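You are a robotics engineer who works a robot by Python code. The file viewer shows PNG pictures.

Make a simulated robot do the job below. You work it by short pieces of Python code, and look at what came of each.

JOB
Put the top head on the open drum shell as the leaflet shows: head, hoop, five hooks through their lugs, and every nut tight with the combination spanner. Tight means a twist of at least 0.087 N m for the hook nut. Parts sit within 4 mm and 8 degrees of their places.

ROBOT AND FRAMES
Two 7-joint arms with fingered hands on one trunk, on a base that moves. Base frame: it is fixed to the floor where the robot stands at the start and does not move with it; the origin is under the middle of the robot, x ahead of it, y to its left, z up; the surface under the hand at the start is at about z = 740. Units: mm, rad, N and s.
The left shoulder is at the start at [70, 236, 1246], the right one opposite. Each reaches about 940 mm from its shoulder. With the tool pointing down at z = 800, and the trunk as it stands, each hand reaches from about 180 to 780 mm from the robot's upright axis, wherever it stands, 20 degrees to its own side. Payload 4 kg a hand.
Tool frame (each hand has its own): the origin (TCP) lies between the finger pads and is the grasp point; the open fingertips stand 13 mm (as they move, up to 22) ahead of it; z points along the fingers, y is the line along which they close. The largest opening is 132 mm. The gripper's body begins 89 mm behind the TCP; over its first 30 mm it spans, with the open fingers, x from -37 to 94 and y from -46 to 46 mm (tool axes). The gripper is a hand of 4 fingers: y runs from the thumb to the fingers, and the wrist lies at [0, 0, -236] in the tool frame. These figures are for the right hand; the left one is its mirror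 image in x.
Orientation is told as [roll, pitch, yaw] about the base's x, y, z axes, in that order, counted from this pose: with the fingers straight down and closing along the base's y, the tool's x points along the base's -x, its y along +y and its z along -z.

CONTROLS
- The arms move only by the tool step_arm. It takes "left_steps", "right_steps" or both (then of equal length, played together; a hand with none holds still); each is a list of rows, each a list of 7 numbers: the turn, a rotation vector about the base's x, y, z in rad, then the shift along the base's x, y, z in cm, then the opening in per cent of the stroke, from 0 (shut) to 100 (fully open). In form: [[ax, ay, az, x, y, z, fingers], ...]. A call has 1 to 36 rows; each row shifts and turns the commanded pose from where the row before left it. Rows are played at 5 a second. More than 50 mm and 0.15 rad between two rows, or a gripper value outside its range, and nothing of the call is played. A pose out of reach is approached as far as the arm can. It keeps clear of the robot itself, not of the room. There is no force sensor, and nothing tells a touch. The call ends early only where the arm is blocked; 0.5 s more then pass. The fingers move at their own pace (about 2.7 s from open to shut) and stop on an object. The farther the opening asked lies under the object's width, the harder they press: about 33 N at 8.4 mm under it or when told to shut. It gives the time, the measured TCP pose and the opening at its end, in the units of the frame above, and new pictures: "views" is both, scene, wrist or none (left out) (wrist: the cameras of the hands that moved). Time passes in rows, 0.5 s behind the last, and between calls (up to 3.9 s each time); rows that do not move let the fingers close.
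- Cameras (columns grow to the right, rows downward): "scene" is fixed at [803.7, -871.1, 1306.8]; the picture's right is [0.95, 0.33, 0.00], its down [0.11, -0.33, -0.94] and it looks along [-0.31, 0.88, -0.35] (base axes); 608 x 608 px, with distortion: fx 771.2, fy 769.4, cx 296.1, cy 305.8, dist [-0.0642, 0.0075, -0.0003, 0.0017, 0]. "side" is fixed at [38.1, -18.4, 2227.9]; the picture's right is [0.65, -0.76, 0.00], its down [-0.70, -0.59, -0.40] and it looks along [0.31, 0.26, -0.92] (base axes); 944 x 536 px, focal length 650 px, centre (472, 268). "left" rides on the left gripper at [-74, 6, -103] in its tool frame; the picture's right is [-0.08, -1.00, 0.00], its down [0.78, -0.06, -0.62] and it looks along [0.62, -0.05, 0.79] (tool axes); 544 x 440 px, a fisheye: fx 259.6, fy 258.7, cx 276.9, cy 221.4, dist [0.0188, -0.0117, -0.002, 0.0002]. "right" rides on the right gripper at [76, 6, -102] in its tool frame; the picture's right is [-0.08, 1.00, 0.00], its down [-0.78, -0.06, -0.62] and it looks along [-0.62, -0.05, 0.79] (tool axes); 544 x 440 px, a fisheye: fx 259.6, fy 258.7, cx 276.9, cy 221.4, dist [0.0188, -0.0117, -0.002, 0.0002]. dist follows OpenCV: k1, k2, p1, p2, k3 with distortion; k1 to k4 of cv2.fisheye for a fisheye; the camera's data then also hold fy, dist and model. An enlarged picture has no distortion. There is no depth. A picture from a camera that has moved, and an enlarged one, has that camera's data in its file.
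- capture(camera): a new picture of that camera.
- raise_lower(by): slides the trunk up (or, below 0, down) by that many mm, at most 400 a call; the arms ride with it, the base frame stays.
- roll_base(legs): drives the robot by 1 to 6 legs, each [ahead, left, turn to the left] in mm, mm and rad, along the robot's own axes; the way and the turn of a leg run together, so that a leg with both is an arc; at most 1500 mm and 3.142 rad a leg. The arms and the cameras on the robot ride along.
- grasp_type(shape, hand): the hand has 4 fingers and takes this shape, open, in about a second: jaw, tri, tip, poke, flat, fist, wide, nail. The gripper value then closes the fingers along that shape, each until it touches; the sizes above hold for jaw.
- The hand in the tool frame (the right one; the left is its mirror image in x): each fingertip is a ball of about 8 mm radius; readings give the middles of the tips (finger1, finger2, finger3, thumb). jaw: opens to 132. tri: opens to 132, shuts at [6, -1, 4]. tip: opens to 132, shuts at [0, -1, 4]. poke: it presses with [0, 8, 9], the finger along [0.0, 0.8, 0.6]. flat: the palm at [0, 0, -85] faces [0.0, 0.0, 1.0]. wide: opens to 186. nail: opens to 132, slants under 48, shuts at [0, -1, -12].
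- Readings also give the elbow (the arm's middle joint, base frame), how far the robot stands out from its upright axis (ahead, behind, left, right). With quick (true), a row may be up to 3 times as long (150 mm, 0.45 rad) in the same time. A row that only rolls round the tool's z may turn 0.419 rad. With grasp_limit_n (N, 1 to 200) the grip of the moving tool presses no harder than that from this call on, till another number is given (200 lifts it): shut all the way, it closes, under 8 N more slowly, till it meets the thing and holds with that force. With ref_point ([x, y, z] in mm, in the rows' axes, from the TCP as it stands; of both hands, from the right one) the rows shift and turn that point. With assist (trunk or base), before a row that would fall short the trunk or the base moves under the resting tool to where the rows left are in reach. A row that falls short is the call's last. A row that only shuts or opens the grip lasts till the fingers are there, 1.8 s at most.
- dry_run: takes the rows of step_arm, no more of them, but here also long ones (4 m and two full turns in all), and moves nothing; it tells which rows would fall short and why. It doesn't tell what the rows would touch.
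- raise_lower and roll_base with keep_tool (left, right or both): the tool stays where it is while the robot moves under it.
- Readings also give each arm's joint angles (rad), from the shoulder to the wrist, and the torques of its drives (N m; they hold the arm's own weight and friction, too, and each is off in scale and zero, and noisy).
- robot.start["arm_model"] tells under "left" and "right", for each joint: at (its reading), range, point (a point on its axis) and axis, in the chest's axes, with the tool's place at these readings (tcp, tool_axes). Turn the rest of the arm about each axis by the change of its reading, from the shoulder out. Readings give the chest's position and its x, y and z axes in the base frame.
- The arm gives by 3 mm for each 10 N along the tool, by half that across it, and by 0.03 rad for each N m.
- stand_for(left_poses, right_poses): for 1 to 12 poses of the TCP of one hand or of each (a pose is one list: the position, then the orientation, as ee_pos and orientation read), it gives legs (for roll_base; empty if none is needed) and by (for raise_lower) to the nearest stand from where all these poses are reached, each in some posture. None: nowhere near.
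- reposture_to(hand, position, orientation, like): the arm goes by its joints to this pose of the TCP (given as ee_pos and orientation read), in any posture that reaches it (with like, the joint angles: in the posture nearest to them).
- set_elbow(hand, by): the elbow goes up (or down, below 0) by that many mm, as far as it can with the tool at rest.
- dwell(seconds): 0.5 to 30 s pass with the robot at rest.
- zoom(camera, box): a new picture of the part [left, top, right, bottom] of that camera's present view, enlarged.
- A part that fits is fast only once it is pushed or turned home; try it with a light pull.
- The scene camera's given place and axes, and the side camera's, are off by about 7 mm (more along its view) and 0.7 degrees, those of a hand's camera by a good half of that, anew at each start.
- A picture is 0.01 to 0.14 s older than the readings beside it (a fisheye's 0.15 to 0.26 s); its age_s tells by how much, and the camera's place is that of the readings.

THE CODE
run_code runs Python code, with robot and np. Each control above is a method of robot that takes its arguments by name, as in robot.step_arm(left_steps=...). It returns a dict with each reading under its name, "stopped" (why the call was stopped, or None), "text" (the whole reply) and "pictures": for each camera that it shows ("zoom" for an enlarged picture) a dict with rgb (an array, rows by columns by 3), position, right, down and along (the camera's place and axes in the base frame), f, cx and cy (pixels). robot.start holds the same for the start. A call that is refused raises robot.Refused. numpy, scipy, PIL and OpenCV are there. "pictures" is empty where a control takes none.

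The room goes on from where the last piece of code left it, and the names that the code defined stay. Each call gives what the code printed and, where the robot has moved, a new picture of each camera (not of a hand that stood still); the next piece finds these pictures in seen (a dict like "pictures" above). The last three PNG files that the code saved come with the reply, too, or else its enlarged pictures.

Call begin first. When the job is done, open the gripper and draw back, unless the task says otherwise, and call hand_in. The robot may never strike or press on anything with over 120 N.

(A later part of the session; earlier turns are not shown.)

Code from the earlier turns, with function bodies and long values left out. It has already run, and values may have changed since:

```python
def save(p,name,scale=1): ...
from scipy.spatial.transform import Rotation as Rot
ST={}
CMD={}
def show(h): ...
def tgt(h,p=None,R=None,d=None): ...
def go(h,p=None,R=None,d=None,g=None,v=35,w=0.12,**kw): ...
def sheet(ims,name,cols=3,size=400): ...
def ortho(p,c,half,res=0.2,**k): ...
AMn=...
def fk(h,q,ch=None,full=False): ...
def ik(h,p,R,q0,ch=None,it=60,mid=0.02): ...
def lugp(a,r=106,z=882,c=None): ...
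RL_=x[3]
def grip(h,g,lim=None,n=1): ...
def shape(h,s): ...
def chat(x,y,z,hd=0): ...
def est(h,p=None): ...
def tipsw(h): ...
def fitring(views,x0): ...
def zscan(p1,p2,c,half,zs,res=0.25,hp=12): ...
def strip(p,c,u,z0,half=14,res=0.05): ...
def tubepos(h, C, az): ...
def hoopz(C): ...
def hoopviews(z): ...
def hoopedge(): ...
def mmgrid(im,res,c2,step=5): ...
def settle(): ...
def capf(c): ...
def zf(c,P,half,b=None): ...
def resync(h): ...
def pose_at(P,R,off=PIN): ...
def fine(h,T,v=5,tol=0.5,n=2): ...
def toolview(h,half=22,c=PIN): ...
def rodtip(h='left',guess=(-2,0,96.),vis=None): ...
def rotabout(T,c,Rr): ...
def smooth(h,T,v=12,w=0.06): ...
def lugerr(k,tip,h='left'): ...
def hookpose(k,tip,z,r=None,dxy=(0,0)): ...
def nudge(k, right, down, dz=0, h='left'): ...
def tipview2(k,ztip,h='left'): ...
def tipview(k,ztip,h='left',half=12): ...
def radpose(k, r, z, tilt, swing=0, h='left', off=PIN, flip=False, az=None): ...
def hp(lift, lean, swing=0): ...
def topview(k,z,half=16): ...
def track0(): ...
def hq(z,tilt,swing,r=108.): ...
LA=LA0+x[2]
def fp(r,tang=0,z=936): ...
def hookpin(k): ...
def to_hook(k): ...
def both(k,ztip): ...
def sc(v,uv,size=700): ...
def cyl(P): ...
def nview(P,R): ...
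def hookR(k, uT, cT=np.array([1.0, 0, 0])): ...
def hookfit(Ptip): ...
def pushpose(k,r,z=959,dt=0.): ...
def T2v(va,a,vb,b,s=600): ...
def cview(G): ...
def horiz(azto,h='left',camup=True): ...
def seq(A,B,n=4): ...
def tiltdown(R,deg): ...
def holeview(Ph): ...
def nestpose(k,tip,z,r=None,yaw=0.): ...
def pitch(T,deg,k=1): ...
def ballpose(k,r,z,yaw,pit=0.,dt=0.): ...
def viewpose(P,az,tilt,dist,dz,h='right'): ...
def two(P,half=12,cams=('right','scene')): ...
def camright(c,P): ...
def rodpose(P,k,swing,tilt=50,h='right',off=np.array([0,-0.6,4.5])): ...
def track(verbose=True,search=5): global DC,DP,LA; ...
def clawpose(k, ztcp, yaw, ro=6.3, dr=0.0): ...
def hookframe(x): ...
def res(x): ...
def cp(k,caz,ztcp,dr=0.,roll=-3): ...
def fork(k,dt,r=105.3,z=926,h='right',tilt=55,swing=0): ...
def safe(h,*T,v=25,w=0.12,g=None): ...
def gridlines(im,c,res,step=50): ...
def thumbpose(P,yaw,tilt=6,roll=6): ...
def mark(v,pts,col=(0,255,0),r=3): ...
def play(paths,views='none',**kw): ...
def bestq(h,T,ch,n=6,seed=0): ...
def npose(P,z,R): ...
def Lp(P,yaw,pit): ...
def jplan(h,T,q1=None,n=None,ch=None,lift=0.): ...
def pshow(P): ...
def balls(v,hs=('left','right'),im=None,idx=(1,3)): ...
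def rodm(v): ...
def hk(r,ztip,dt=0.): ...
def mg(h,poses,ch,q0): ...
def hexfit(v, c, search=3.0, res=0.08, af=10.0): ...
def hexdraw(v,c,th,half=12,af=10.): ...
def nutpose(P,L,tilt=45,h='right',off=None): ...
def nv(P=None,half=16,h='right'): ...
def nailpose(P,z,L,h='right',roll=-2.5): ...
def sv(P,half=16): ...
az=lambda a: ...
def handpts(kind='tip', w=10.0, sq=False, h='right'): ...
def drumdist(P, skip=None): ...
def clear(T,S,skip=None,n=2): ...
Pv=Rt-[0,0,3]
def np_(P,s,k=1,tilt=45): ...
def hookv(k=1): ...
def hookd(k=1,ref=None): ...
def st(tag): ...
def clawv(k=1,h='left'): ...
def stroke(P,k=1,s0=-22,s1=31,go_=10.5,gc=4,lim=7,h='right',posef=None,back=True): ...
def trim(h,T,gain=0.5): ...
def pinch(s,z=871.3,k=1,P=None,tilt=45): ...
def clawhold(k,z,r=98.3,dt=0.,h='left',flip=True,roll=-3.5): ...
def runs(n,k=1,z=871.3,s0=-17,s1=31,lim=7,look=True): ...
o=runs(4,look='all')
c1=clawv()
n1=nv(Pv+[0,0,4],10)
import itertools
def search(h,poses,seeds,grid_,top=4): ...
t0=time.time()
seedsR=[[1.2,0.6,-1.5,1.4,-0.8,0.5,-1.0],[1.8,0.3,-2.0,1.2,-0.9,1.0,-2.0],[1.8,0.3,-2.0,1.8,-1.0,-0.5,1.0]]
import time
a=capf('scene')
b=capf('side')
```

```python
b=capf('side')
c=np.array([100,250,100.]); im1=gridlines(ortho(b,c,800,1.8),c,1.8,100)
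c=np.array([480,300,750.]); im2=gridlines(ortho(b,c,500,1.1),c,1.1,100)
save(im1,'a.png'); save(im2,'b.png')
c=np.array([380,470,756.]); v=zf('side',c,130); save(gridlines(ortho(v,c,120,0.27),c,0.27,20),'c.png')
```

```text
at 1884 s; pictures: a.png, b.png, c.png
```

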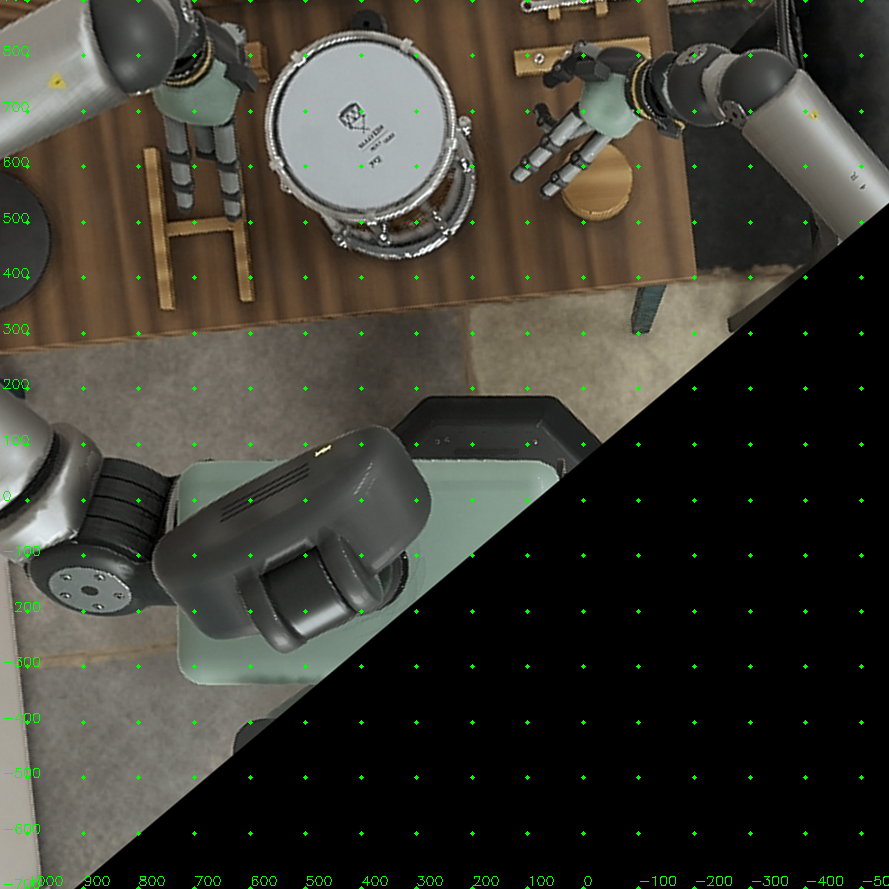

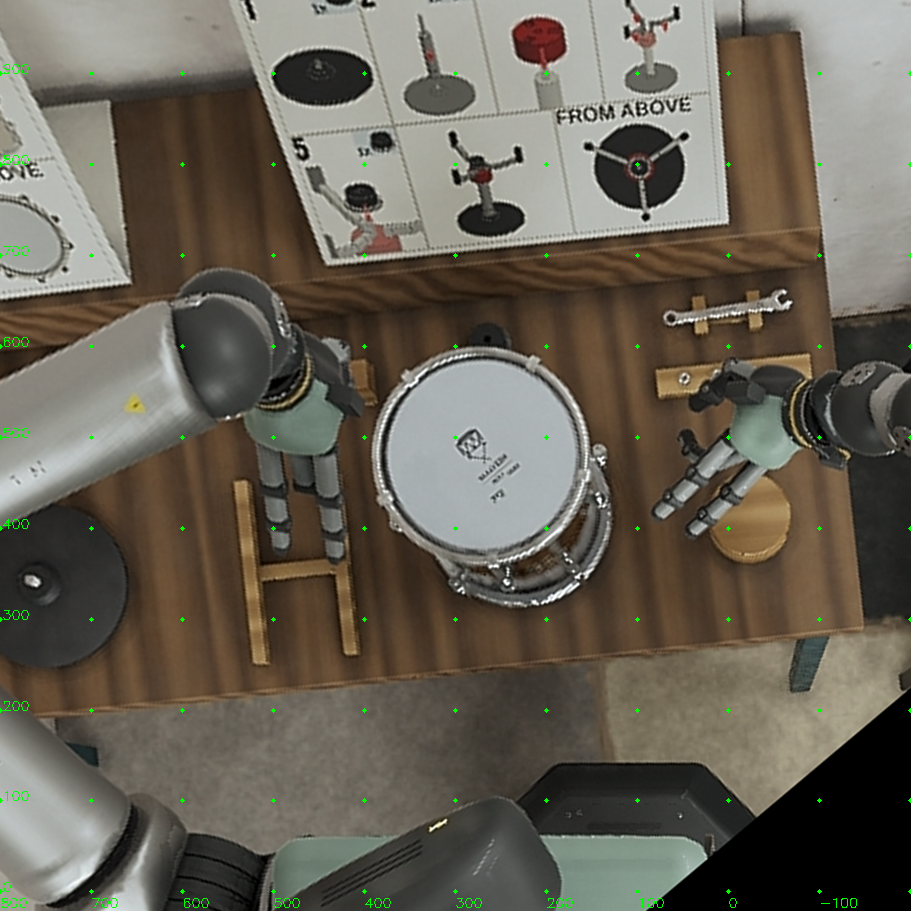

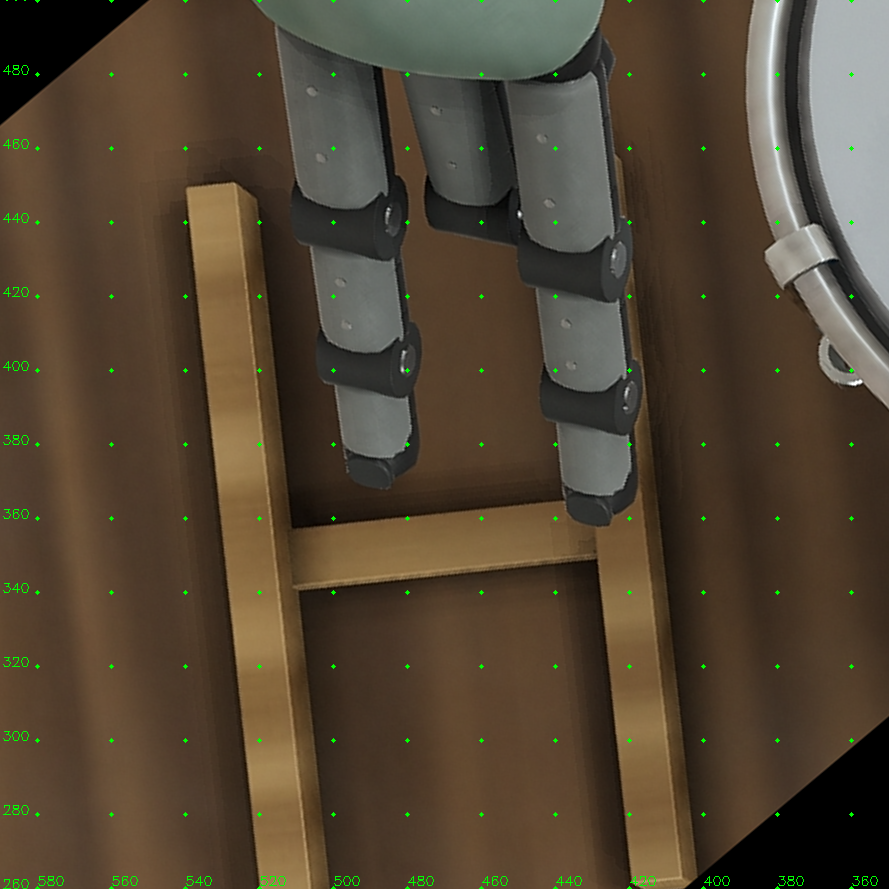

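```python
def brot(ax,a):
    K=np.array([[0,-ax[2],ax[1]],[ax[2],0,-ax[0]],[-ax[1],ax[0],0]]); return np.eye(3)+np.sin(a)[:,None,None]*K+(1-np.cos(a))[:,None,None]*(K@K)
def bfk(h,q):
    m=AMn[h]; N=len(q); t=np.zeros((N,3)); R=np.tile(np.eye(3),(N,1,1)); P=[];A=[]
    for i in range(7):
        P.append(t+R@m['pt'][i]); A.append(R@m['ax'][i]); Ri=brot(m['ax'][i],q[:,i]-m['at'][i])
        t=t+(R@(m['pt'][i]-Ri@m['pt'][i])[...,None])[...,0]; R=R@Ri
    return t+R@m['tcp'],R@m['Rt'],np.stack(P,1),np.stack(A,1)
def bik(h,p,R,q,it=60):
    m=AMn[h]; lo,hi=m['rng'].T; c=(lo+hi)/2; q=q.copy()
    for k in range(it):
        t,Rq,P,A=bfk(h,q); e=np.c_[(p-t)/300,Rot.from_matrix(R@Rq.transpose(0,2,1)).as_rotvec()]
        J=np.concatenate([np.cross(A,t[:,None]-P)/300,A],2).transpose(0,2,1)
        Ji=J.transpose(0,2,1)@np.linalg.inv(J@J.transpose(0,2,1)+2e-4*np.eye(6))
        dq=(Ji@e[...,None])[...,0]
        if k<it-8:
            g=0.25*(np.exp(-(q-lo)/0.2)-np.exp(-(hi-q)/0.2)); dq+=((np.eye(7)-Ji@J)@g[...,None])[...,0]
        dq*=np.minimum(1,0.35/np.maximum(np.abs(dq).max(1),1e-9))[:,None]; q=np.clip(q+dq,lo,hi)
    t,Rq,P,A=bfk(h,q); e=np.linalg.norm(t-p,axis=1)+300*np.linalg.norm(Rot.from_matrix(R@Rq.transpose(0,2,1)).as_rotvec(),axis=1)
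    return q,np.where(e<1.5,np.minimum(q-lo,hi-q).min(1),-e/100)
def bsearch(h,poses,G,seeds,it=50):
    G=np.array(G,float); S=np.array(seeds,float); Gs=np.repeat(G,len(S),0); q=np.tile(S,(len(G),1))
    Rc=brot(np.array([0,0,1.]),np.radians(Gs[:,3])); tc=Rc@np.array([4.,2,0])+Gs[:,:3]; M=np.full(len(q),9.); Q=[]
    for j,(p,R) in enumerate(poses):
        pl=(Rc.transpose(0,2,1)@(p-tc)[...,None])[...,0]; Rl=Rc.transpose(0,2,1)@R
        q,m=bik(h,pl,Rl,q,it if j==0 else 25); M=np.minimum(M,m); Q.append(q)
    M=M.reshape(len(G),len(S)); b=M.argmax(1); Q=np.stack(Q,1).reshape(len(G),len(S),len(poses),7)
    return M.max(1),Q[np.arange(len(G)),b]
import itertools
SEEDS=[[1.8,0.3,-2.0,1.8,-1.1,0.1,0.],[1.2,1.0,-1.4,1.8,-0.8,0.2,-0.5],[2.0,0.6,-1.6,1.2,-1.0,-1.0,1.5],[2.0,0.6,-1.6,1.2,-1.0,1.0,-1.5]]
def lugposes(k,h,sw,tilt=45,z=872): return [nutpose(lugp(LA[k],RL_,z),LA[k]+s,tilt,h) for s in sw]
def top(G,M,Q,n=8):
    for i in np.argsort(-M)[:n]: print(round(M[i],2),G[i],Q[i][0].round(2),Q[i][-1].round(2))
t0=time.time()
G=[g for g in itertools.product([-100,-30,40,100],[50,130,210,290,370],[1100,1200,1300],[0,20,40,60])]
M,Q=bsearch('right',lugposes(2,'right',(-17,5,25)),G,SEEDS); top(G,M,Q,14); print(time.time()-t0)
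```

```text
0.57 (-30, 370, 1300, 60) [ 0.68  1.92 -2.    1.52 -0.21  1.1  -1.47] [-0.46  1.81 -0.79  1.43 -0.85  1.03 -2.32]
0.54 (40, 290, 1300, 60) [ 0.61  1.98 -1.89  1.87 -0.16  0.82 -1.36] [ 0.1   1.79 -1.08  1.77 -0.93  0.77 -2.08]
0.5 (40, 370, 1300, 60) [ 0.61  1.99 -2.07  1.73 -0.08  0.96 -1.47] [-0.06  1.87 -1.21  1.72 -0.71  0.86 -2.17]
0.49 (-100, 370, 1200, 60) [ 0.57  1.97 -1.6   1.34 -0.86  1.3  -1.84] [-0.62  2.08 -0.87  1.36 -0.54  1.37 -2.18]
0.49 (-30, 210, 1200, 60) [ 0.81  2.06 -1.52  1.89 -0.67  0.9  -1.3 ] [-0.34  2.   -0.5   1.7  -0.98  1.06 -1.99]
0.49 (100, 290, 1300, 60) [ 0.75  2.05 -2.06  2.03 -0.23  0.69 -1.46] [ 0.38  1.83 -1.39  1.97 -0.85  0.64 -1.98]
0.47 (-100, 290, 1200, 60) [ 0.7   1.97 -1.5   1.49 -0.9   1.13 -1.65] [-0.64  2.1  -0.63  1.41 -0.73  1.33 -2.14]
0.46 (100, 50, 1300, 40) [ 1.3   1.19 -1.91  1.98 -0.58  0.31 -0.91] [ 1.49  0.76 -2.05  1.6  -1.01  0.71 -1.53]
0.44 (100, 370, 1300, 60) [ 0.5   2.   -2.13  1.89  0.08  0.84 -1.47] [ 0.    1.92 -1.36  1.92 -0.56  0.73 -2.08]
0.44 (-30, 290, 1200, 60) [ 0.91  2.13 -1.66  1.78 -0.87  0.98 -1.58] [-0.21  2.03 -0.81  1.68 -0.95  1.08 -2.17]
0.43 (40, 370, 1200, 40) [ 0.49  1.97 -1.19  1.9  -0.85  0.92 -1.56] [-0.6   2.13 -0.26  1.82 -0.98  0.98 -2.12]
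0.43 (-100, 210, 1200, 60) [ 0.66  1.93 -1.35  1.61 -0.77  1.03 -1.39] [-0.72  2.12 -0.39  1.42 -0.75  1.31 -1.99]
0.42 (-30, 370, 1200, 60) [ 0.79  2.14 -1.75  1.63 -0.85  1.12 -1.79] [-0.21  2.06 -1.04  1.62 -0.83  1.13 -2.31]
0.42 (100, 370, 1200, 40) [ 0.66  2.06 -1.39  2.09 -0.8   0.82 -1.54] [-0.34  2.03 -0.41  2.03 -1.03  0.83 -2.04]
2.6296913623809814
at 1884 s; pictures: none, as the robot has not moved
```

```python
def elb(h,g,q):
    P=fk(h,q,chat(*g),True)[2]; return P[3].round(0),P[4].round(0)
def top(G,M,Q,n=8,h='right'):
    for i in np.argsort(-M)[:n]: print(round(M[i],2),G[i],Q[i][0].round(2),Q[i][-1].round(2),*elb(h,G[i],Q[i][0]),*elb(h,G[i],Q[i][-1])[:1])
for hd_ in (0,15,30):
    G=[g for g in itertools.product([-30,20,60,100],[50,100,150,220,300],[1150,1200,1250,1300,1350],[hd_])]
    M,Q=bsearch('right',lugposes(2,'right',(-17,5,25)),G,SEEDS); print('lug2 hd',hd_); top(G,M,Q,4)
SL=[[q[0],q[1],q[2],q[3],q[4],-q[5],-q[6]] for q in SEEDS]+SEEDS[:2]
for hd_ in (0,-15,-30):
    G=[g for g in itertools.product([-100,-30,20,60],[200,300,400,500],[1150,1200,1250,1300,1350],[hd_])]
    M,Q=bsearch('left',lugposes(3,'left',(-25,-5,17)),G,SL); print('lug3 hd',hd_); top(G,M,Q,4,'left')
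for hd_ in (0,-15):
    G=[g for g in itertools.product([-200,-100,-30,20],[100,200,300,400,500],[1150,1200,1250,1300,1350],[hd_])]
    M,Q=bsearch('left',lugposes(4,'left',(-25,-5,17)),G,SL); print('lug4 hd',hd_); top(G,M,Q,4,'left')
```

```text
lug2 hd 0
0.24 (100, 150, 1150, 0) [ 1.67  0.5  -1.84  1.74 -0.89  0.73 -0.91] [ 1.92 -0.1  -2.32  1.31 -0.96  1.31 -1.67] [ 489. -225. 1175.] [ 611.   21. 1113.] [ 500.  -28. 1249.]
0.23 (100, 150, 1200, 0) [ 1.58  0.48 -1.86  1.69 -0.89  0.67 -0.99] [ 1.8  -0.12 -2.34  1.23 -1.    1.25 -1.73] [ 493. -218. 1193.] [ 616.   23. 1114.] [ 508.  -20. 1259.]
0.22 (100, 220, 1200, 0) [ 1.62  0.63 -1.92  1.74 -0.93  0.71 -1.1 ] [ 1.83  0.03 -2.34  1.36 -1.09  1.17 -1.87] [ 469. -195. 1205.] [ 615.   30. 1116.] [ 512.   -4. 1268.]
0.22 (100, 220, 1150, 0) [ 1.73  0.65 -1.91  1.8  -0.93  0.78 -1.03] [ 1.94  0.04 -2.34  1.43 -1.07  1.25 -1.82] [ 463. -202. 1186.] [ 609.   28. 1115.] [ 502.   -9. 1258.]
lug2 hd 15
0.38 (100, 50, 1150, 15) [ 1.57  0.65 -1.71  1.85 -0.88  0.54 -0.72] [ 1.85  0.11 -2.18  1.37 -0.97  1.17 -1.46] [ 562. -262. 1147.] [ 623.   11. 1109.] [ 560.  -84. 1231.]
0.38 (100, 100, 1150, 15) [ 1.59  0.78 -1.73  1.93 -0.91  0.57 -0.78] [ 1.88  0.24 -2.19  1.5  -1.01  1.12 -1.51] [ 545. -256. 1150.] [ 621.   13. 1110.] [ 565.  -79. 1237.]
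0.38 (100, 100, 1200, 15) [ 1.48  0.76 -1.74  1.87 -0.89  0.51 -0.87] [ 1.77  0.22 -2.19  1.44 -1.02  1.05 -1.57] [ 547. -249. 1171.] [ 627.   15. 1111.] [ 572.  -70. 1250.]
0.37 (100, 50, 1200, 15) [ 1.47  0.63 -1.73  1.79 -0.87  0.49 -0.81] [ 1.75  0.09 -2.19  1.31 -0.98  1.11 -1.52] [ 562. -255. 1167.] [ 628.   13. 1110.] [ 564.  -74. 1245.]
lug2 hd 30
0.46 (100, 50, 1250, 30) [ 1.43  0.98 -1.87  1.96 -0.7   0.38 -0.82] [ 1.63  0.51 -2.11  1.53 -1.01  0.86 -1.49] [ 600. -248. 1211.] [ 636.   12. 1109.] [ 626.  -87. 1253.]
0.45 (100, 50, 1200, 30) [ 1.54  1.02 -1.85  2.03 -0.74  0.42 -0.73] [ 1.74  0.54 -2.11  1.61 -1.01  0.91 -1.42] [ 598. -259. 1186.] [ 633.   10. 1108.] [ 625.  -99. 1237.]
0.45 (100, 50, 1350, 30) [ 1.09  0.9  -1.69  1.73 -0.73  0.32 -1.04] [ 1.4   0.41 -2.1   1.28 -1.01  0.8  -1.65] [ 589. -230. 1235.] [ 643.   17. 1110.] [ 615.  -57. 1281.]
0.45 (100, 50, 1300, 30) [ 1.32  0.94 -1.88  1.86 -0.65  0.35 -0.9 ] [ 1.52  0.47 -2.11  1.42 -1.    0.82 -1.56] [ 601. -236. 1235.] [ 639.   14. 1109.] [ 623.  -73. 1269.]
lug3 hd 0
0.33 (60, 300, 1150, 0) [ 1.87  0.09 -2.24  1.34 -0.99  1.22 -1.55] [ 1.64  0.65 -1.81  1.82 -0.83  0.62 -0.77] [ 468.  543. 1237.] [ 625.  344. 1113.] [ 424.  723. 1166.]
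0.32 (60, 300, 1200, 0) [ 1.76  0.07 -2.25  1.27 -1.01  1.16 -1.61] [ 1.54  0.63 -1.82  1.76 -0.83  0.56 -0.85] [ 475.  535. 1250.] [ 631.  342. 1115.] [ 428.  716. 1184.]
0.3 (60, 300, 1250, 0) [ 1.65  0.03 -2.27  1.17 -1.02  1.12 -1.67] [ 1.43  0.6  -1.81  1.68 -0.83  0.52 -0.95] [ 478.  523. 1261.] [ 635.  339. 1116.] [ 430.  707. 1202.]
0.28 (60, 400, 1150, 0) [ 1.84 -0.13 -2.23  1.15 -0.82  1.29 -1.34] [ 1.59  0.41 -1.74  1.7  -0.8   0.54 -0.65] [ 464.  567. 1223.] [ 617.  359. 1109.] [ 460.  747. 1153.]
lug3 hd -15
0.47 (60, 400, 1150, -15) [ 1.81  0.33 -2.1   1.47 -0.95  1.05 -1.3 ] [ 1.59  0.81 -1.76  1.96 -0.77  0.43 -0.56] [ 531.  607. 1218.] [ 634.  365. 1116.] [ 502.  763. 1152.]
0.47 (60, 400, 1200, -15) [ 1.71  0.3  -2.1   1.41 -0.96  0.99 -1.36] [ 1.48  0.79 -1.76  1.9  -0.75  0.38 -0.66] [ 536.  597. 1234.] [ 639.  361. 1118.] [ 503.  757. 1171.]
0.46 (60, 500, 1150, -15) [ 1.77  0.06 -2.1   1.2  -0.88  1.14 -1.21] [ 1.54  0.53 -1.69  1.78 -0.77  0.37 -0.48] [ 519.  613. 1206.] [ 626.  370. 1112.] [ 531.  773. 1139.]
0.46 (60, 400, 1250, -15) [ 1.61  0.27 -2.11  1.32 -0.97  0.94 -1.43] [ 1.36  0.76 -1.75  1.82 -0.74  0.34 -0.76] [ 536.  585. 1248.] [ 643.  358. 1119.] [ 502.  749. 1189.]
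lug3 hd -30
0.55 (60, 500, 1300, -30) [ 1.46  0.41 -2.02  1.27 -0.92  0.82 -1.35] [ 1.17  0.84 -1.66  1.79 -0.64  0.18 -0.72] [ 577.  602. 1252.] [ 652.  365. 1120.] [ 560.  757. 1200.]
0.55 (60, 500, 1250, -30) [ 1.56  0.46 -2.01  1.38 -0.92  0.84 -1.27] [ 1.3   0.88 -1.69  1.89 -0.67  0.2  -0.62] [ 583.  617. 1235.] [ 649.  369. 1119.] [ 566.  765. 1182.]
0.54 (60, 500, 1200, -30) [ 1.66  0.49 -2.01  1.46 -0.92  0.88 -1.2 ] [ 1.42  0.91 -1.71  1.96 -0.69  0.23 -0.51] [ 584.  629. 1218.] [ 646.  373. 1117.] [ 570.  772. 1163.]
0.54 (60, 500, 1350, -30) [ 1.36  0.34 -2.02  1.12 -0.92  0.82 -1.44] [ 1.04  0.79 -1.62  1.68 -0.63  0.18 -0.83] [ 566.  584. 1267.] [ 652.  360. 1120.] [ 550.  748. 1217.]
lug4 hd 0
0.78 (-200, 400, 1300, 0) [ 1.24  0.41 -1.68  1.34 -0.66  0.27 -0.66] [ 1.04  0.49 -1.55  1.73 -0.49 -0.57 -0.15] [ 183.  745. 1193.] [ 356.  541. 1105.] [ 148.  773. 1141.]
0.78 (-200, 300, 1350, 0) [ 1.18  0.56 -1.71  1.29 -0.63  0.38 -0.83] [ 0.91  0.71 -1.52  1.73 -0.36 -0.42 -0.36] [ 156.  694. 1229.] [ 353.  533. 1109.] [  96.  738. 1180.]
0.76 (-200, 400, 1350, 0) [ 1.13  0.36 -1.62  1.2  -0.68  0.26 -0.79] [ 0.88  0.47 -1.47  1.62 -0.4  -0.55 -0.34] [ 174.  727. 1207.] [ 358.  540. 1106.] [ 123.  764. 1148.]
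0.76 (-200, 200, 1350, 0) [ 1.2   0.72 -1.73  1.28 -0.67  0.52 -0.95] [ 0.89  0.92 -1.5   1.76 -0.35 -0.24 -0.43] [ 131.  641. 1244.] [ 350.  522. 1113.] [  54.  694. 1206.]
lug4 hd -15
0.85 (-200, 500, 1350, -15) [ 1.05  0.52 -1.53  1.35 -0.6   0.08 -0.66] [ 0.83  0.52 -1.43  1.66 -0.32 -0.73 -0.25] [ 233.  777. 1195.] [ 368.  549. 1100.] [ 196.  790. 1142.]
0.74 (-200, 500, 1300, -15) [ 1.13  0.57 -1.52  1.47 -0.65  0.06 -0.57] [ 0.95  0.55 -1.44  1.77 -0.48 -0.77 -0.07] [ 242.  791. 1170.] [ 369.  550. 1099.] [ 216.  794. 1123.]
0.68 (-200, 400, 1350, -15) [ 1.02  0.76 -1.53  1.5  -0.59  0.16 -0.72] [ 0.78  0.79 -1.42  1.83 -0.27 -0.63 -0.29] [ 212.  757. 1210.] [ 364.  545. 1103.] [ 172.  777. 1166.]
0.66 (-200, 500, 1250, -15) [ 1.21  0.6  -1.51  1.56 -0.71  0.06 -0.48] [ 1.08  0.57 -1.46  1.85 -0.65 -0.77  0.14] [ 249.  801. 1147.] [ 369.  550. 1099.] [ 237.  793. 1110.]
at 1884 s; pictures: none, as the robot has not moved
```

```python
N1=np.array([565.8,-39.1,762.8]);N2=np.array([563.0,-19.0,762.8]);N3=np.array([564.5,10.6,762.8]);N4=np.array([559.7,46.2,762.8])
resync('right')
safe('right',nailpose(N1,880,246))
shape('right','nail'); grip('right',10,lim=5,n=2); 
safe('right',nailpose(N1,785,246),v=18)
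print(fine('right',nailpose(N1,785,246)))
v=zf('right',N1,18); c,th,s=hexfit(v,N1); print(c,th,s)
v2=zf('side',N1,18); c2,th2,s2=hexfit(v2,N1); print(c2,th2,s2)
sheet([hexdraw(v,c,th),hexdraw(v2,c2,th2),capf('right'),toolview('right',35,(0,0,10)),sv(N1+[0,0,8],30)],'a.png')
print(ST['right_fingertips'],ST['right_grip_width'])
```

```text
[ 0.182 -0.983  0.123]
[565.6  -39.78 762.8 ] 36.0 5.401986035363976
[563.52 -36.9  762.8 ] 44.0 2.1659094188457217
[[23.2, 100.5, -10.9], [0.9, 14.7, -10.6], [-23.5, 103.0, -12.1], [0.1, -16.1, -12.8]] 13.2
at 1896 s; pictures: scene, right, side, a.png
```

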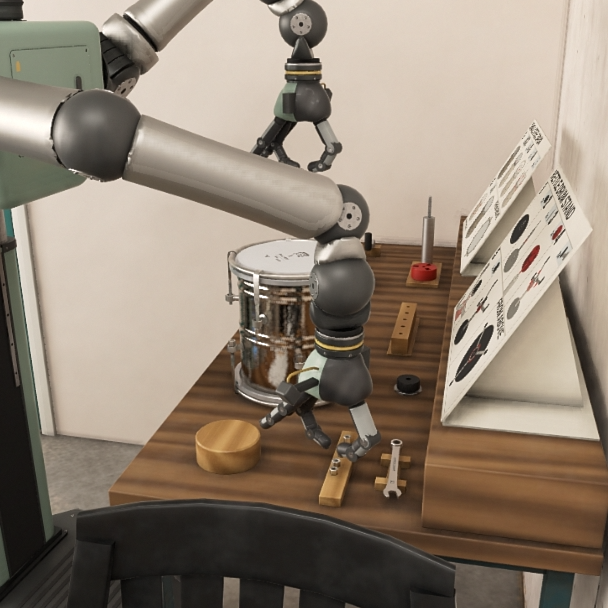

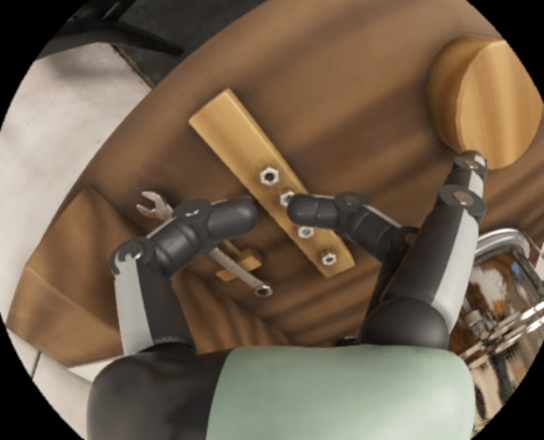

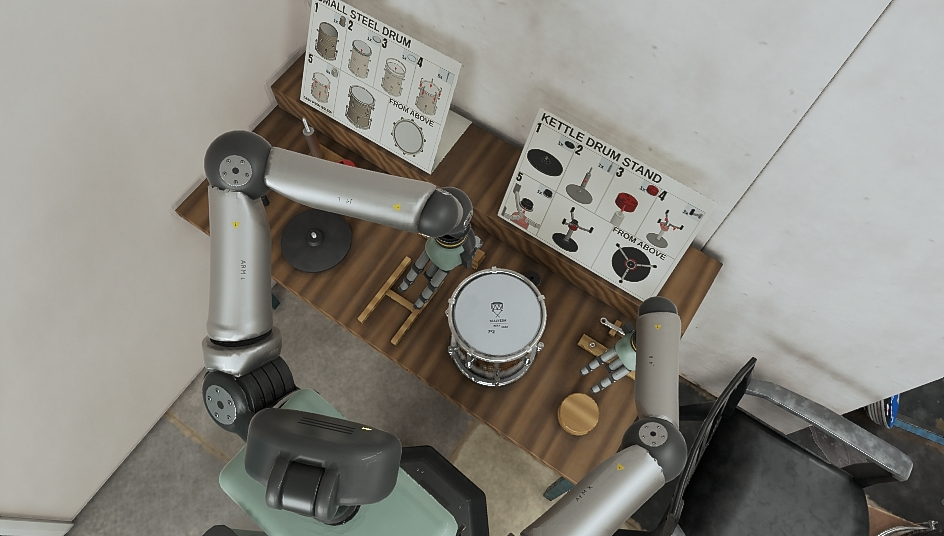

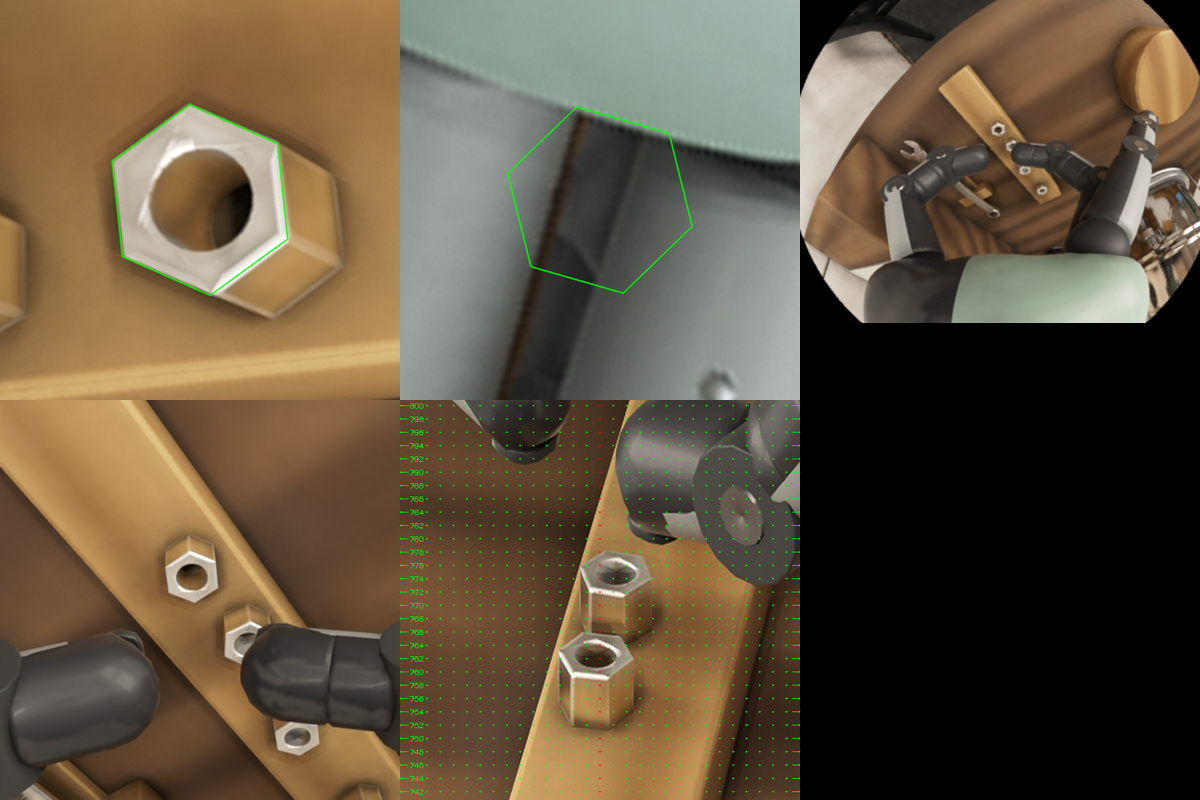

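```python
N1=c.copy(); Pk=N1+1.0*az(246)
print(fine('right',nailpose(Pk,768,246),v=6))
T=tipsw('right'); print(T.round(1),[round(float(np.hypot(p[0]-408,p[1]+26)),1) for p in T])
cc=np.array([450,-15,778.]); v=zf('side',cc,60); 
sheet([gridlines(ortho(v,cc,55,0.25),cc,0.25,10),zf('right',[450,-20,770],40),toolview('right',20,(0,0,3)),sv(N1,20),zf('scene',[455,-20,775],45)],'a.png')
```

```text
[-0.292  0.329  0.071]
[[462.9 -20.5 783.4]
 [550.3 -34.9 779.3]
 [479.7  23.2 785.1]
 [578.8 -46.8 780.1]] [55.2, 142.6, 86.9, 172.1]
at 1899 s; pictures: scene, right, side, a.png
```

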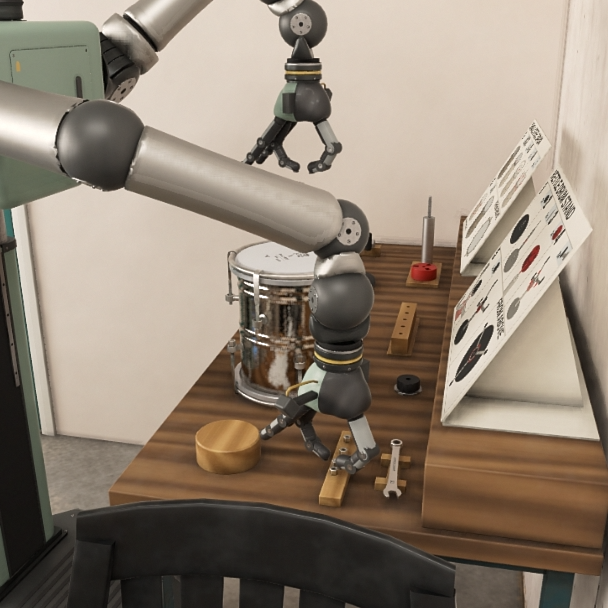

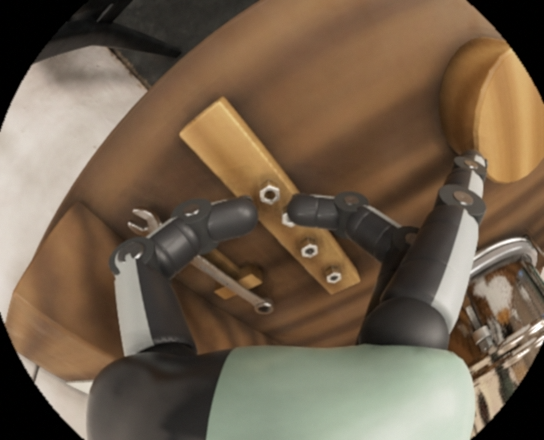

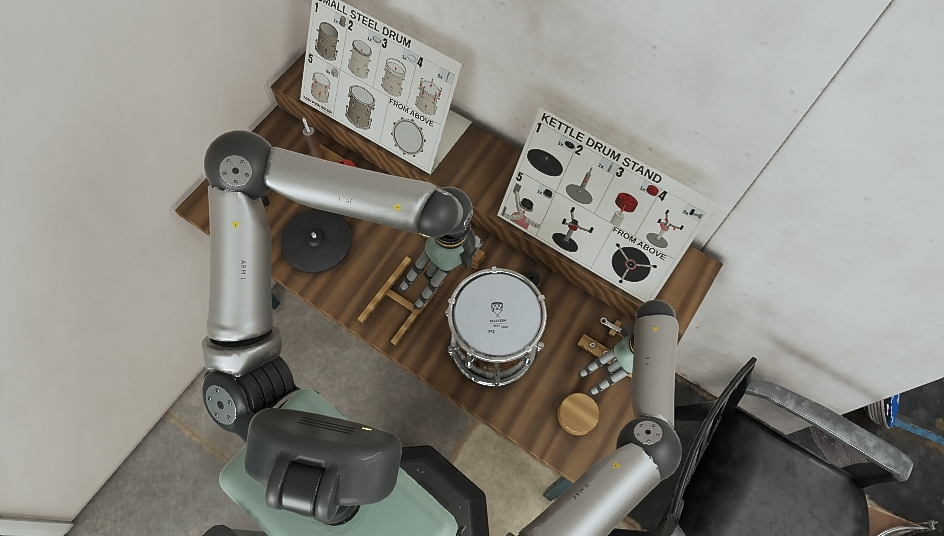

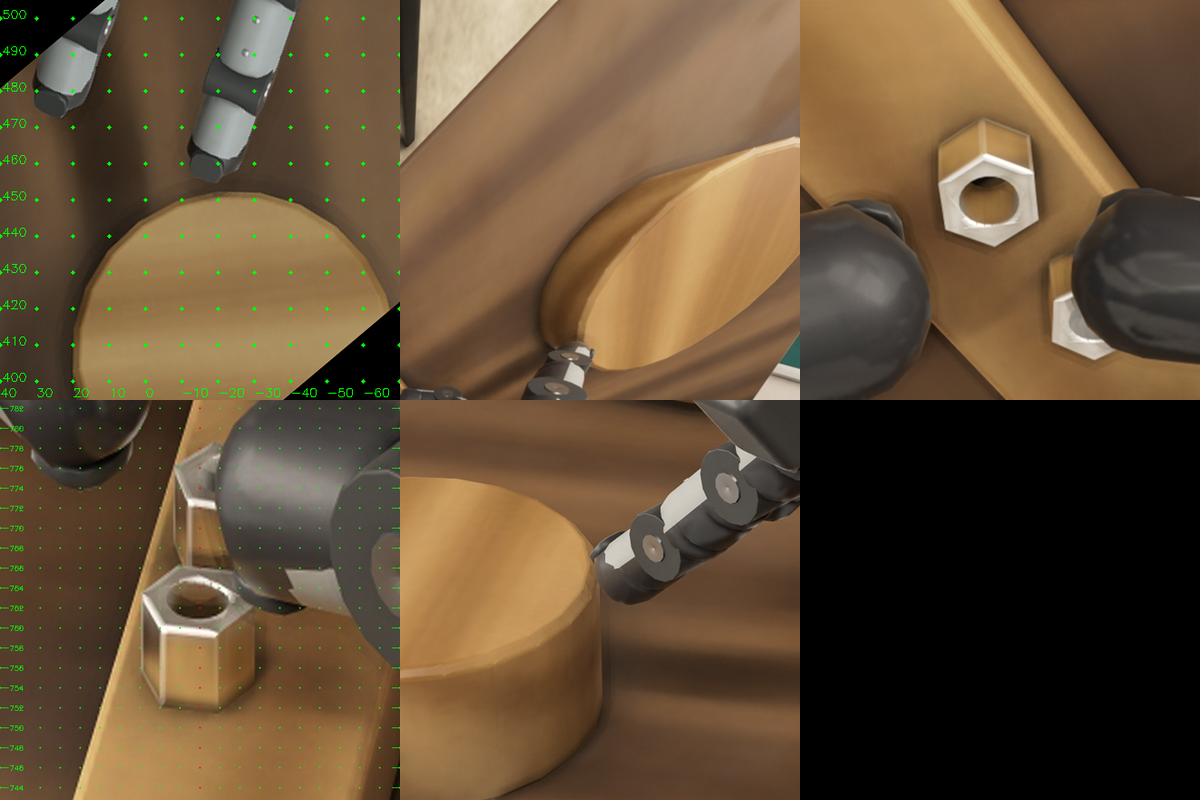

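```python
L=242
go('right',*nailpose(Pk,766,L),v=3,w=0.04)
print(fine('right',nailpose(Pk,757,L),v=3))
ims=[toolview('right',20,(0,0,3)),sv(N1,20)]
go('right',*nailpose(Pk,752.8,L),v=2); settle(); print(est('right')[0].round(1),ST['right_fingertips'])
ims+=[toolview('right',20,(0,0,3))]
grip('right',0,lim=5,n=3); settle(); print(ST['right_fingertips'],ST['right_grip_width'])
ims+=[toolview('right',20,(0,0,0))]
go('right',d=[0,0,10],v=2); go('right',d=[0,0,12],v=6); settle(); print(ST['right_fingertips'],ST['right_grip_width'])
t,R=est('right')
ims+=[toolview('right',16,(0,0,-4)),sv(t+[0,0,4],16)]
sheet(ims,'a.png'); print(t)
```

```text
[-0.898 -0.247 -0.374]
[563.8 -41.  752.1] [[23.2, 100.5, -10.9], [0.9, 14.7, -10.6], [-23.5, 103.0, -12.1], [0.1, -16.1, -12.8]]
[[23.4, 88.7, -1.5], [-0.1, 9.6, -10.9], [-22.9, 86.9, 0.1], [0.7, -13.5, -12.2]] 5.6
[[23.4, 88.7, -1.5], [0.5, 9.1, -11.4], [-23.0, 83.1, 0.9], [0.7, -13.5, -12.2]] 4.6
[564.671 -41.167 775.426]
at 1910 s; pictures: scene, right, side, a.png
```

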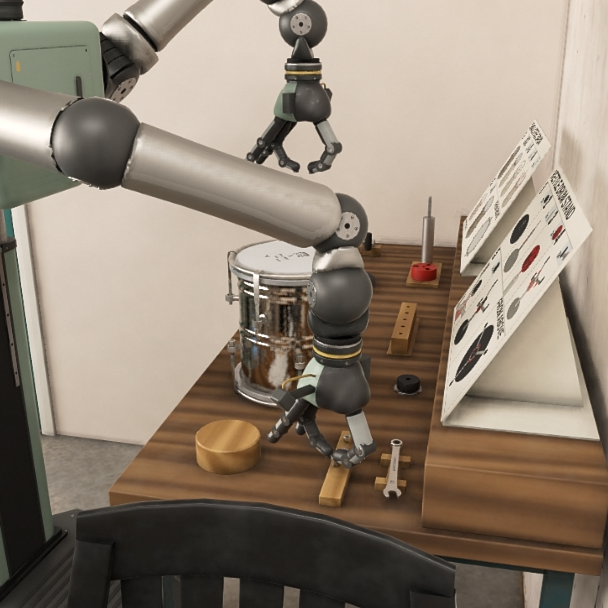

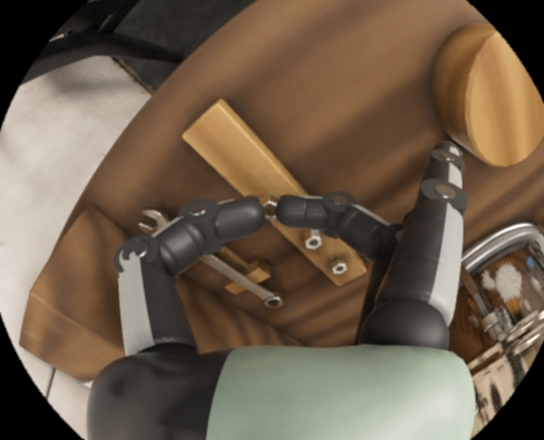

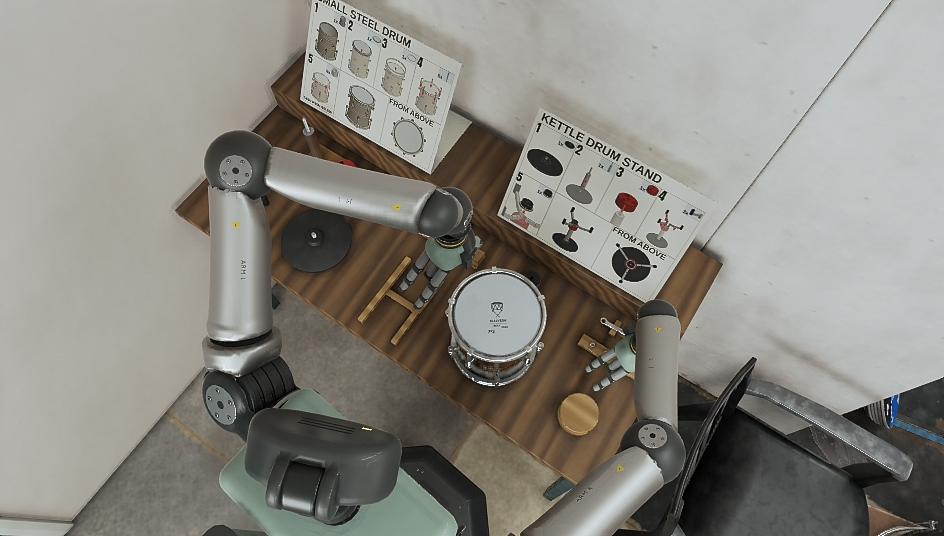

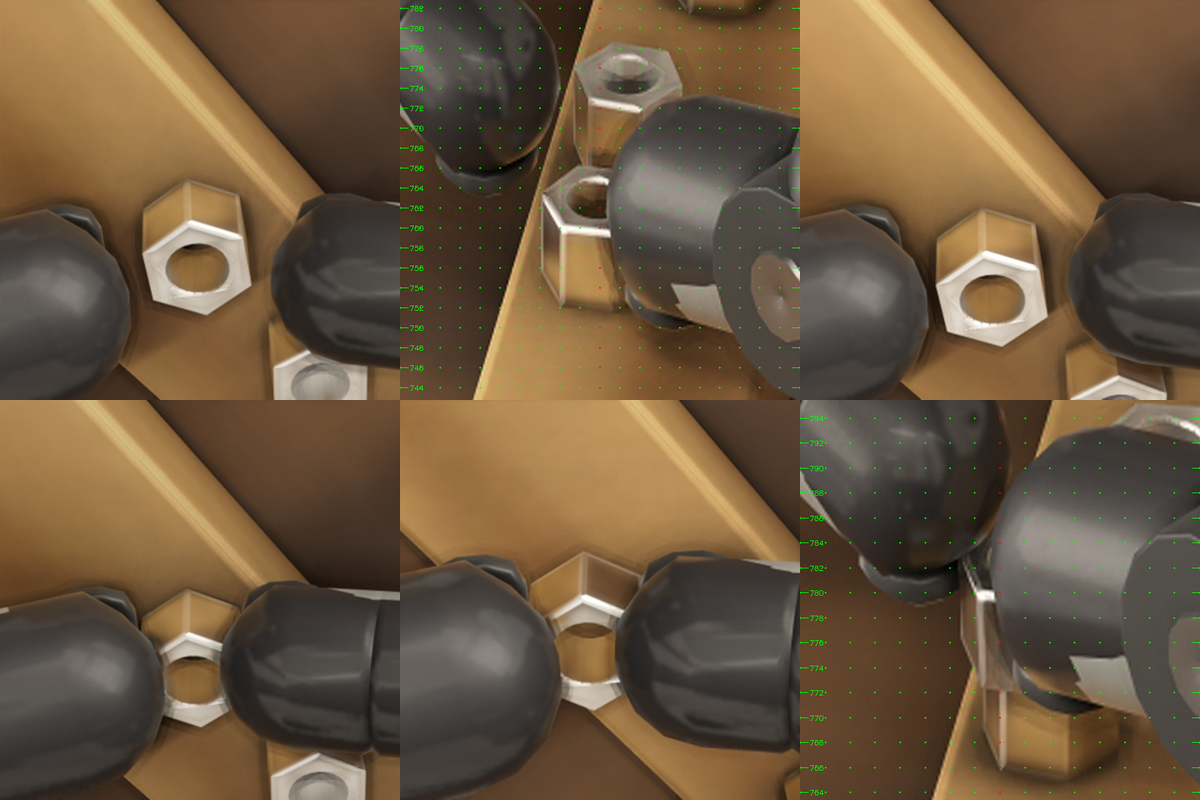

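```python
go('right',d=[0,0,20],v=8)
safe('right',nailpose(N4,797,256),v=12,w=0.06)
print(fine('right',nailpose(N4,790,256),v=4))
v=zf('right',N4,18); c,th,s=hexfit(v,N4); print(c,th,s)
t,R=est('right'); vv=toolview('right',16,(0,0,-4))
out=[]
for dz in (5,6,7):
    cn,thn,sn=hexfit(vv,[t[0],t[1],t[2]+dz],search=4); print(dz,cn,thn,sn,((cn-t)@R).round(1)); out.append(hexdraw(vv,cn,thn))
sheet([hexdraw(v,c,th),vv,out[1],sv(N4+[0,0,14],24),capf('right')],'a.png'); print(t,ST['right_fingertips'])
```

```text
[ 0.42   0.357 -0.566]
[561.1   46.48 762.8 ] 46.0 5.127594101082703
5 [561.549  50.559 794.434] 4.0 2.4262514697024717 [-4.2 -1.5 -5.1]
6 [561.229  50.239 795.434] 16.0 2.4508289326872514 [-3.8 -1.3 -6.1]
7 [560.909  49.439 796.434] 8.0 2.5357783889050225 [-3.  -1.1 -7. ]
[558.829  46.879 789.434] [[23.4, 88.7, -1.5], [0.5, 9.1, -11.4], [-22.8, 82.6, 0.6], [0.7, -13.5, -12.2]]
at 1915 s; pictures: scene, right, side, a.png
```

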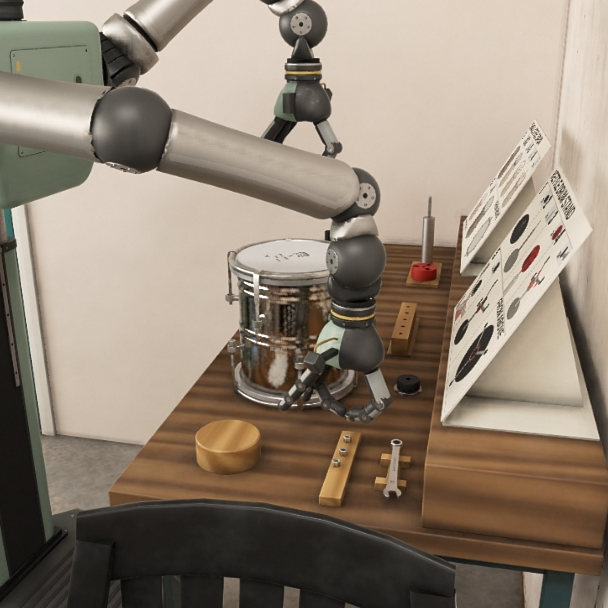

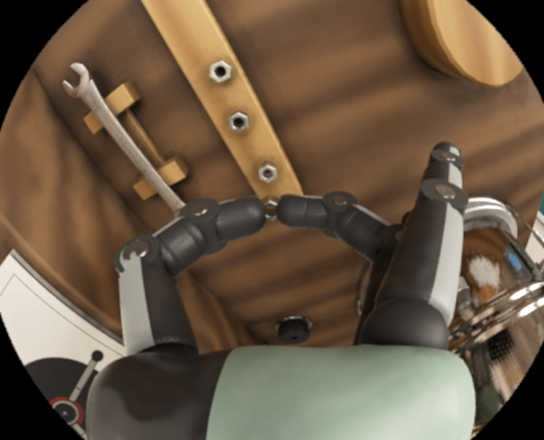

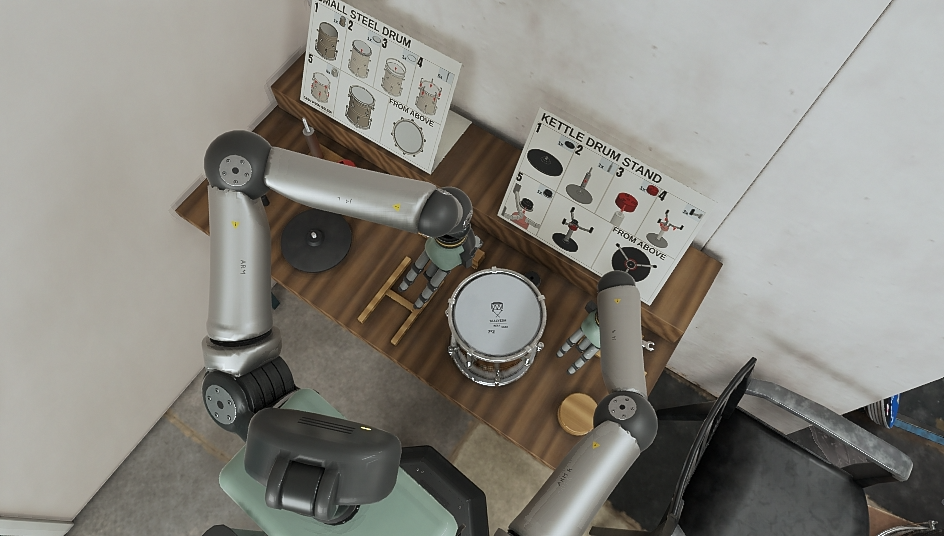

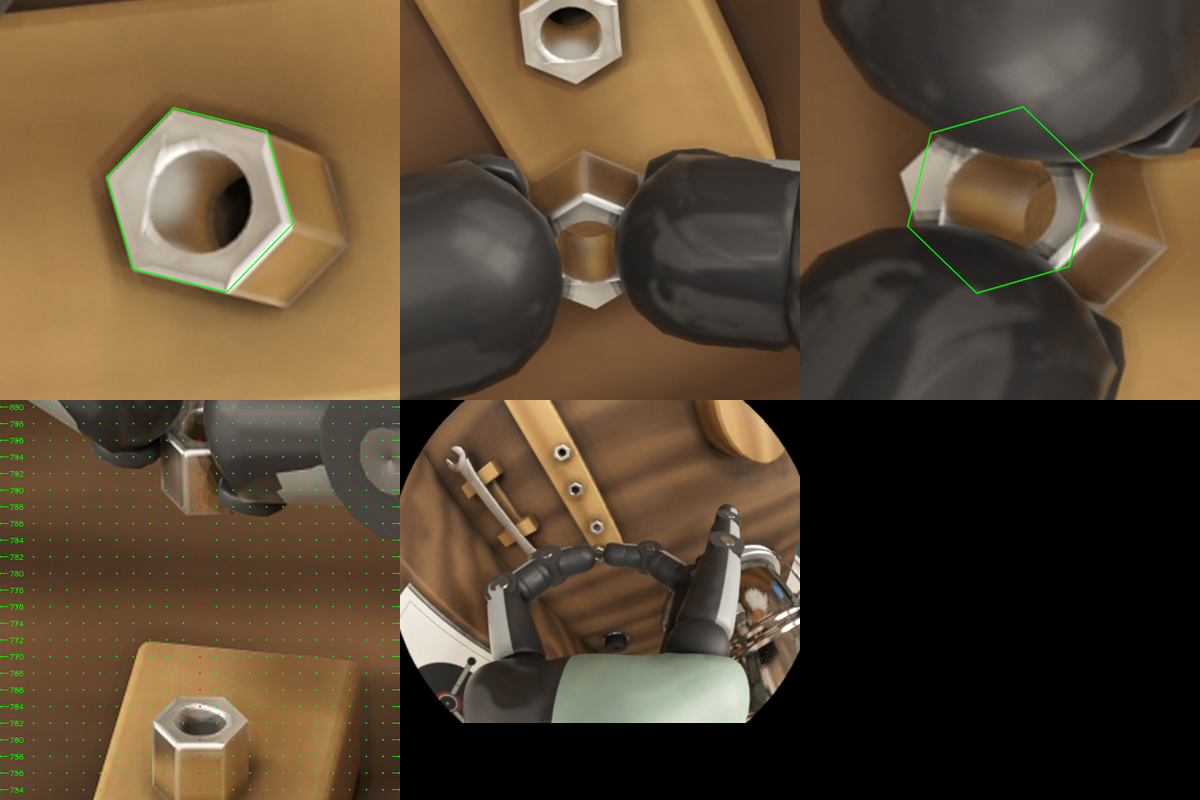

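```python
N4=c.copy()
R=CMD['right'][1]; T=(np.array([558.4,44.2,765.8]),nailpose(N4,0,256)[1])
go('right',[558.4,44.2,775],T[1],v=5); print(fine('right',T,v=2))
t,R=est('right')
sheet([toolview('right',16,(0,0,0)),sv(N4,14)],'a.png',cols=2,size=600); print(t,ST['right_fingertips'])
```

```text
[-0.085  0.607  0.935]
[558.315  44.807 766.735] [[23.4, 88.7, -1.5], [0.5, 9.1, -11.4], [-22.8, 82.6, 0.6], [0.7, -13.5, -12.2]]
at 1920 s; pictures: scene, right, side, a.png
```

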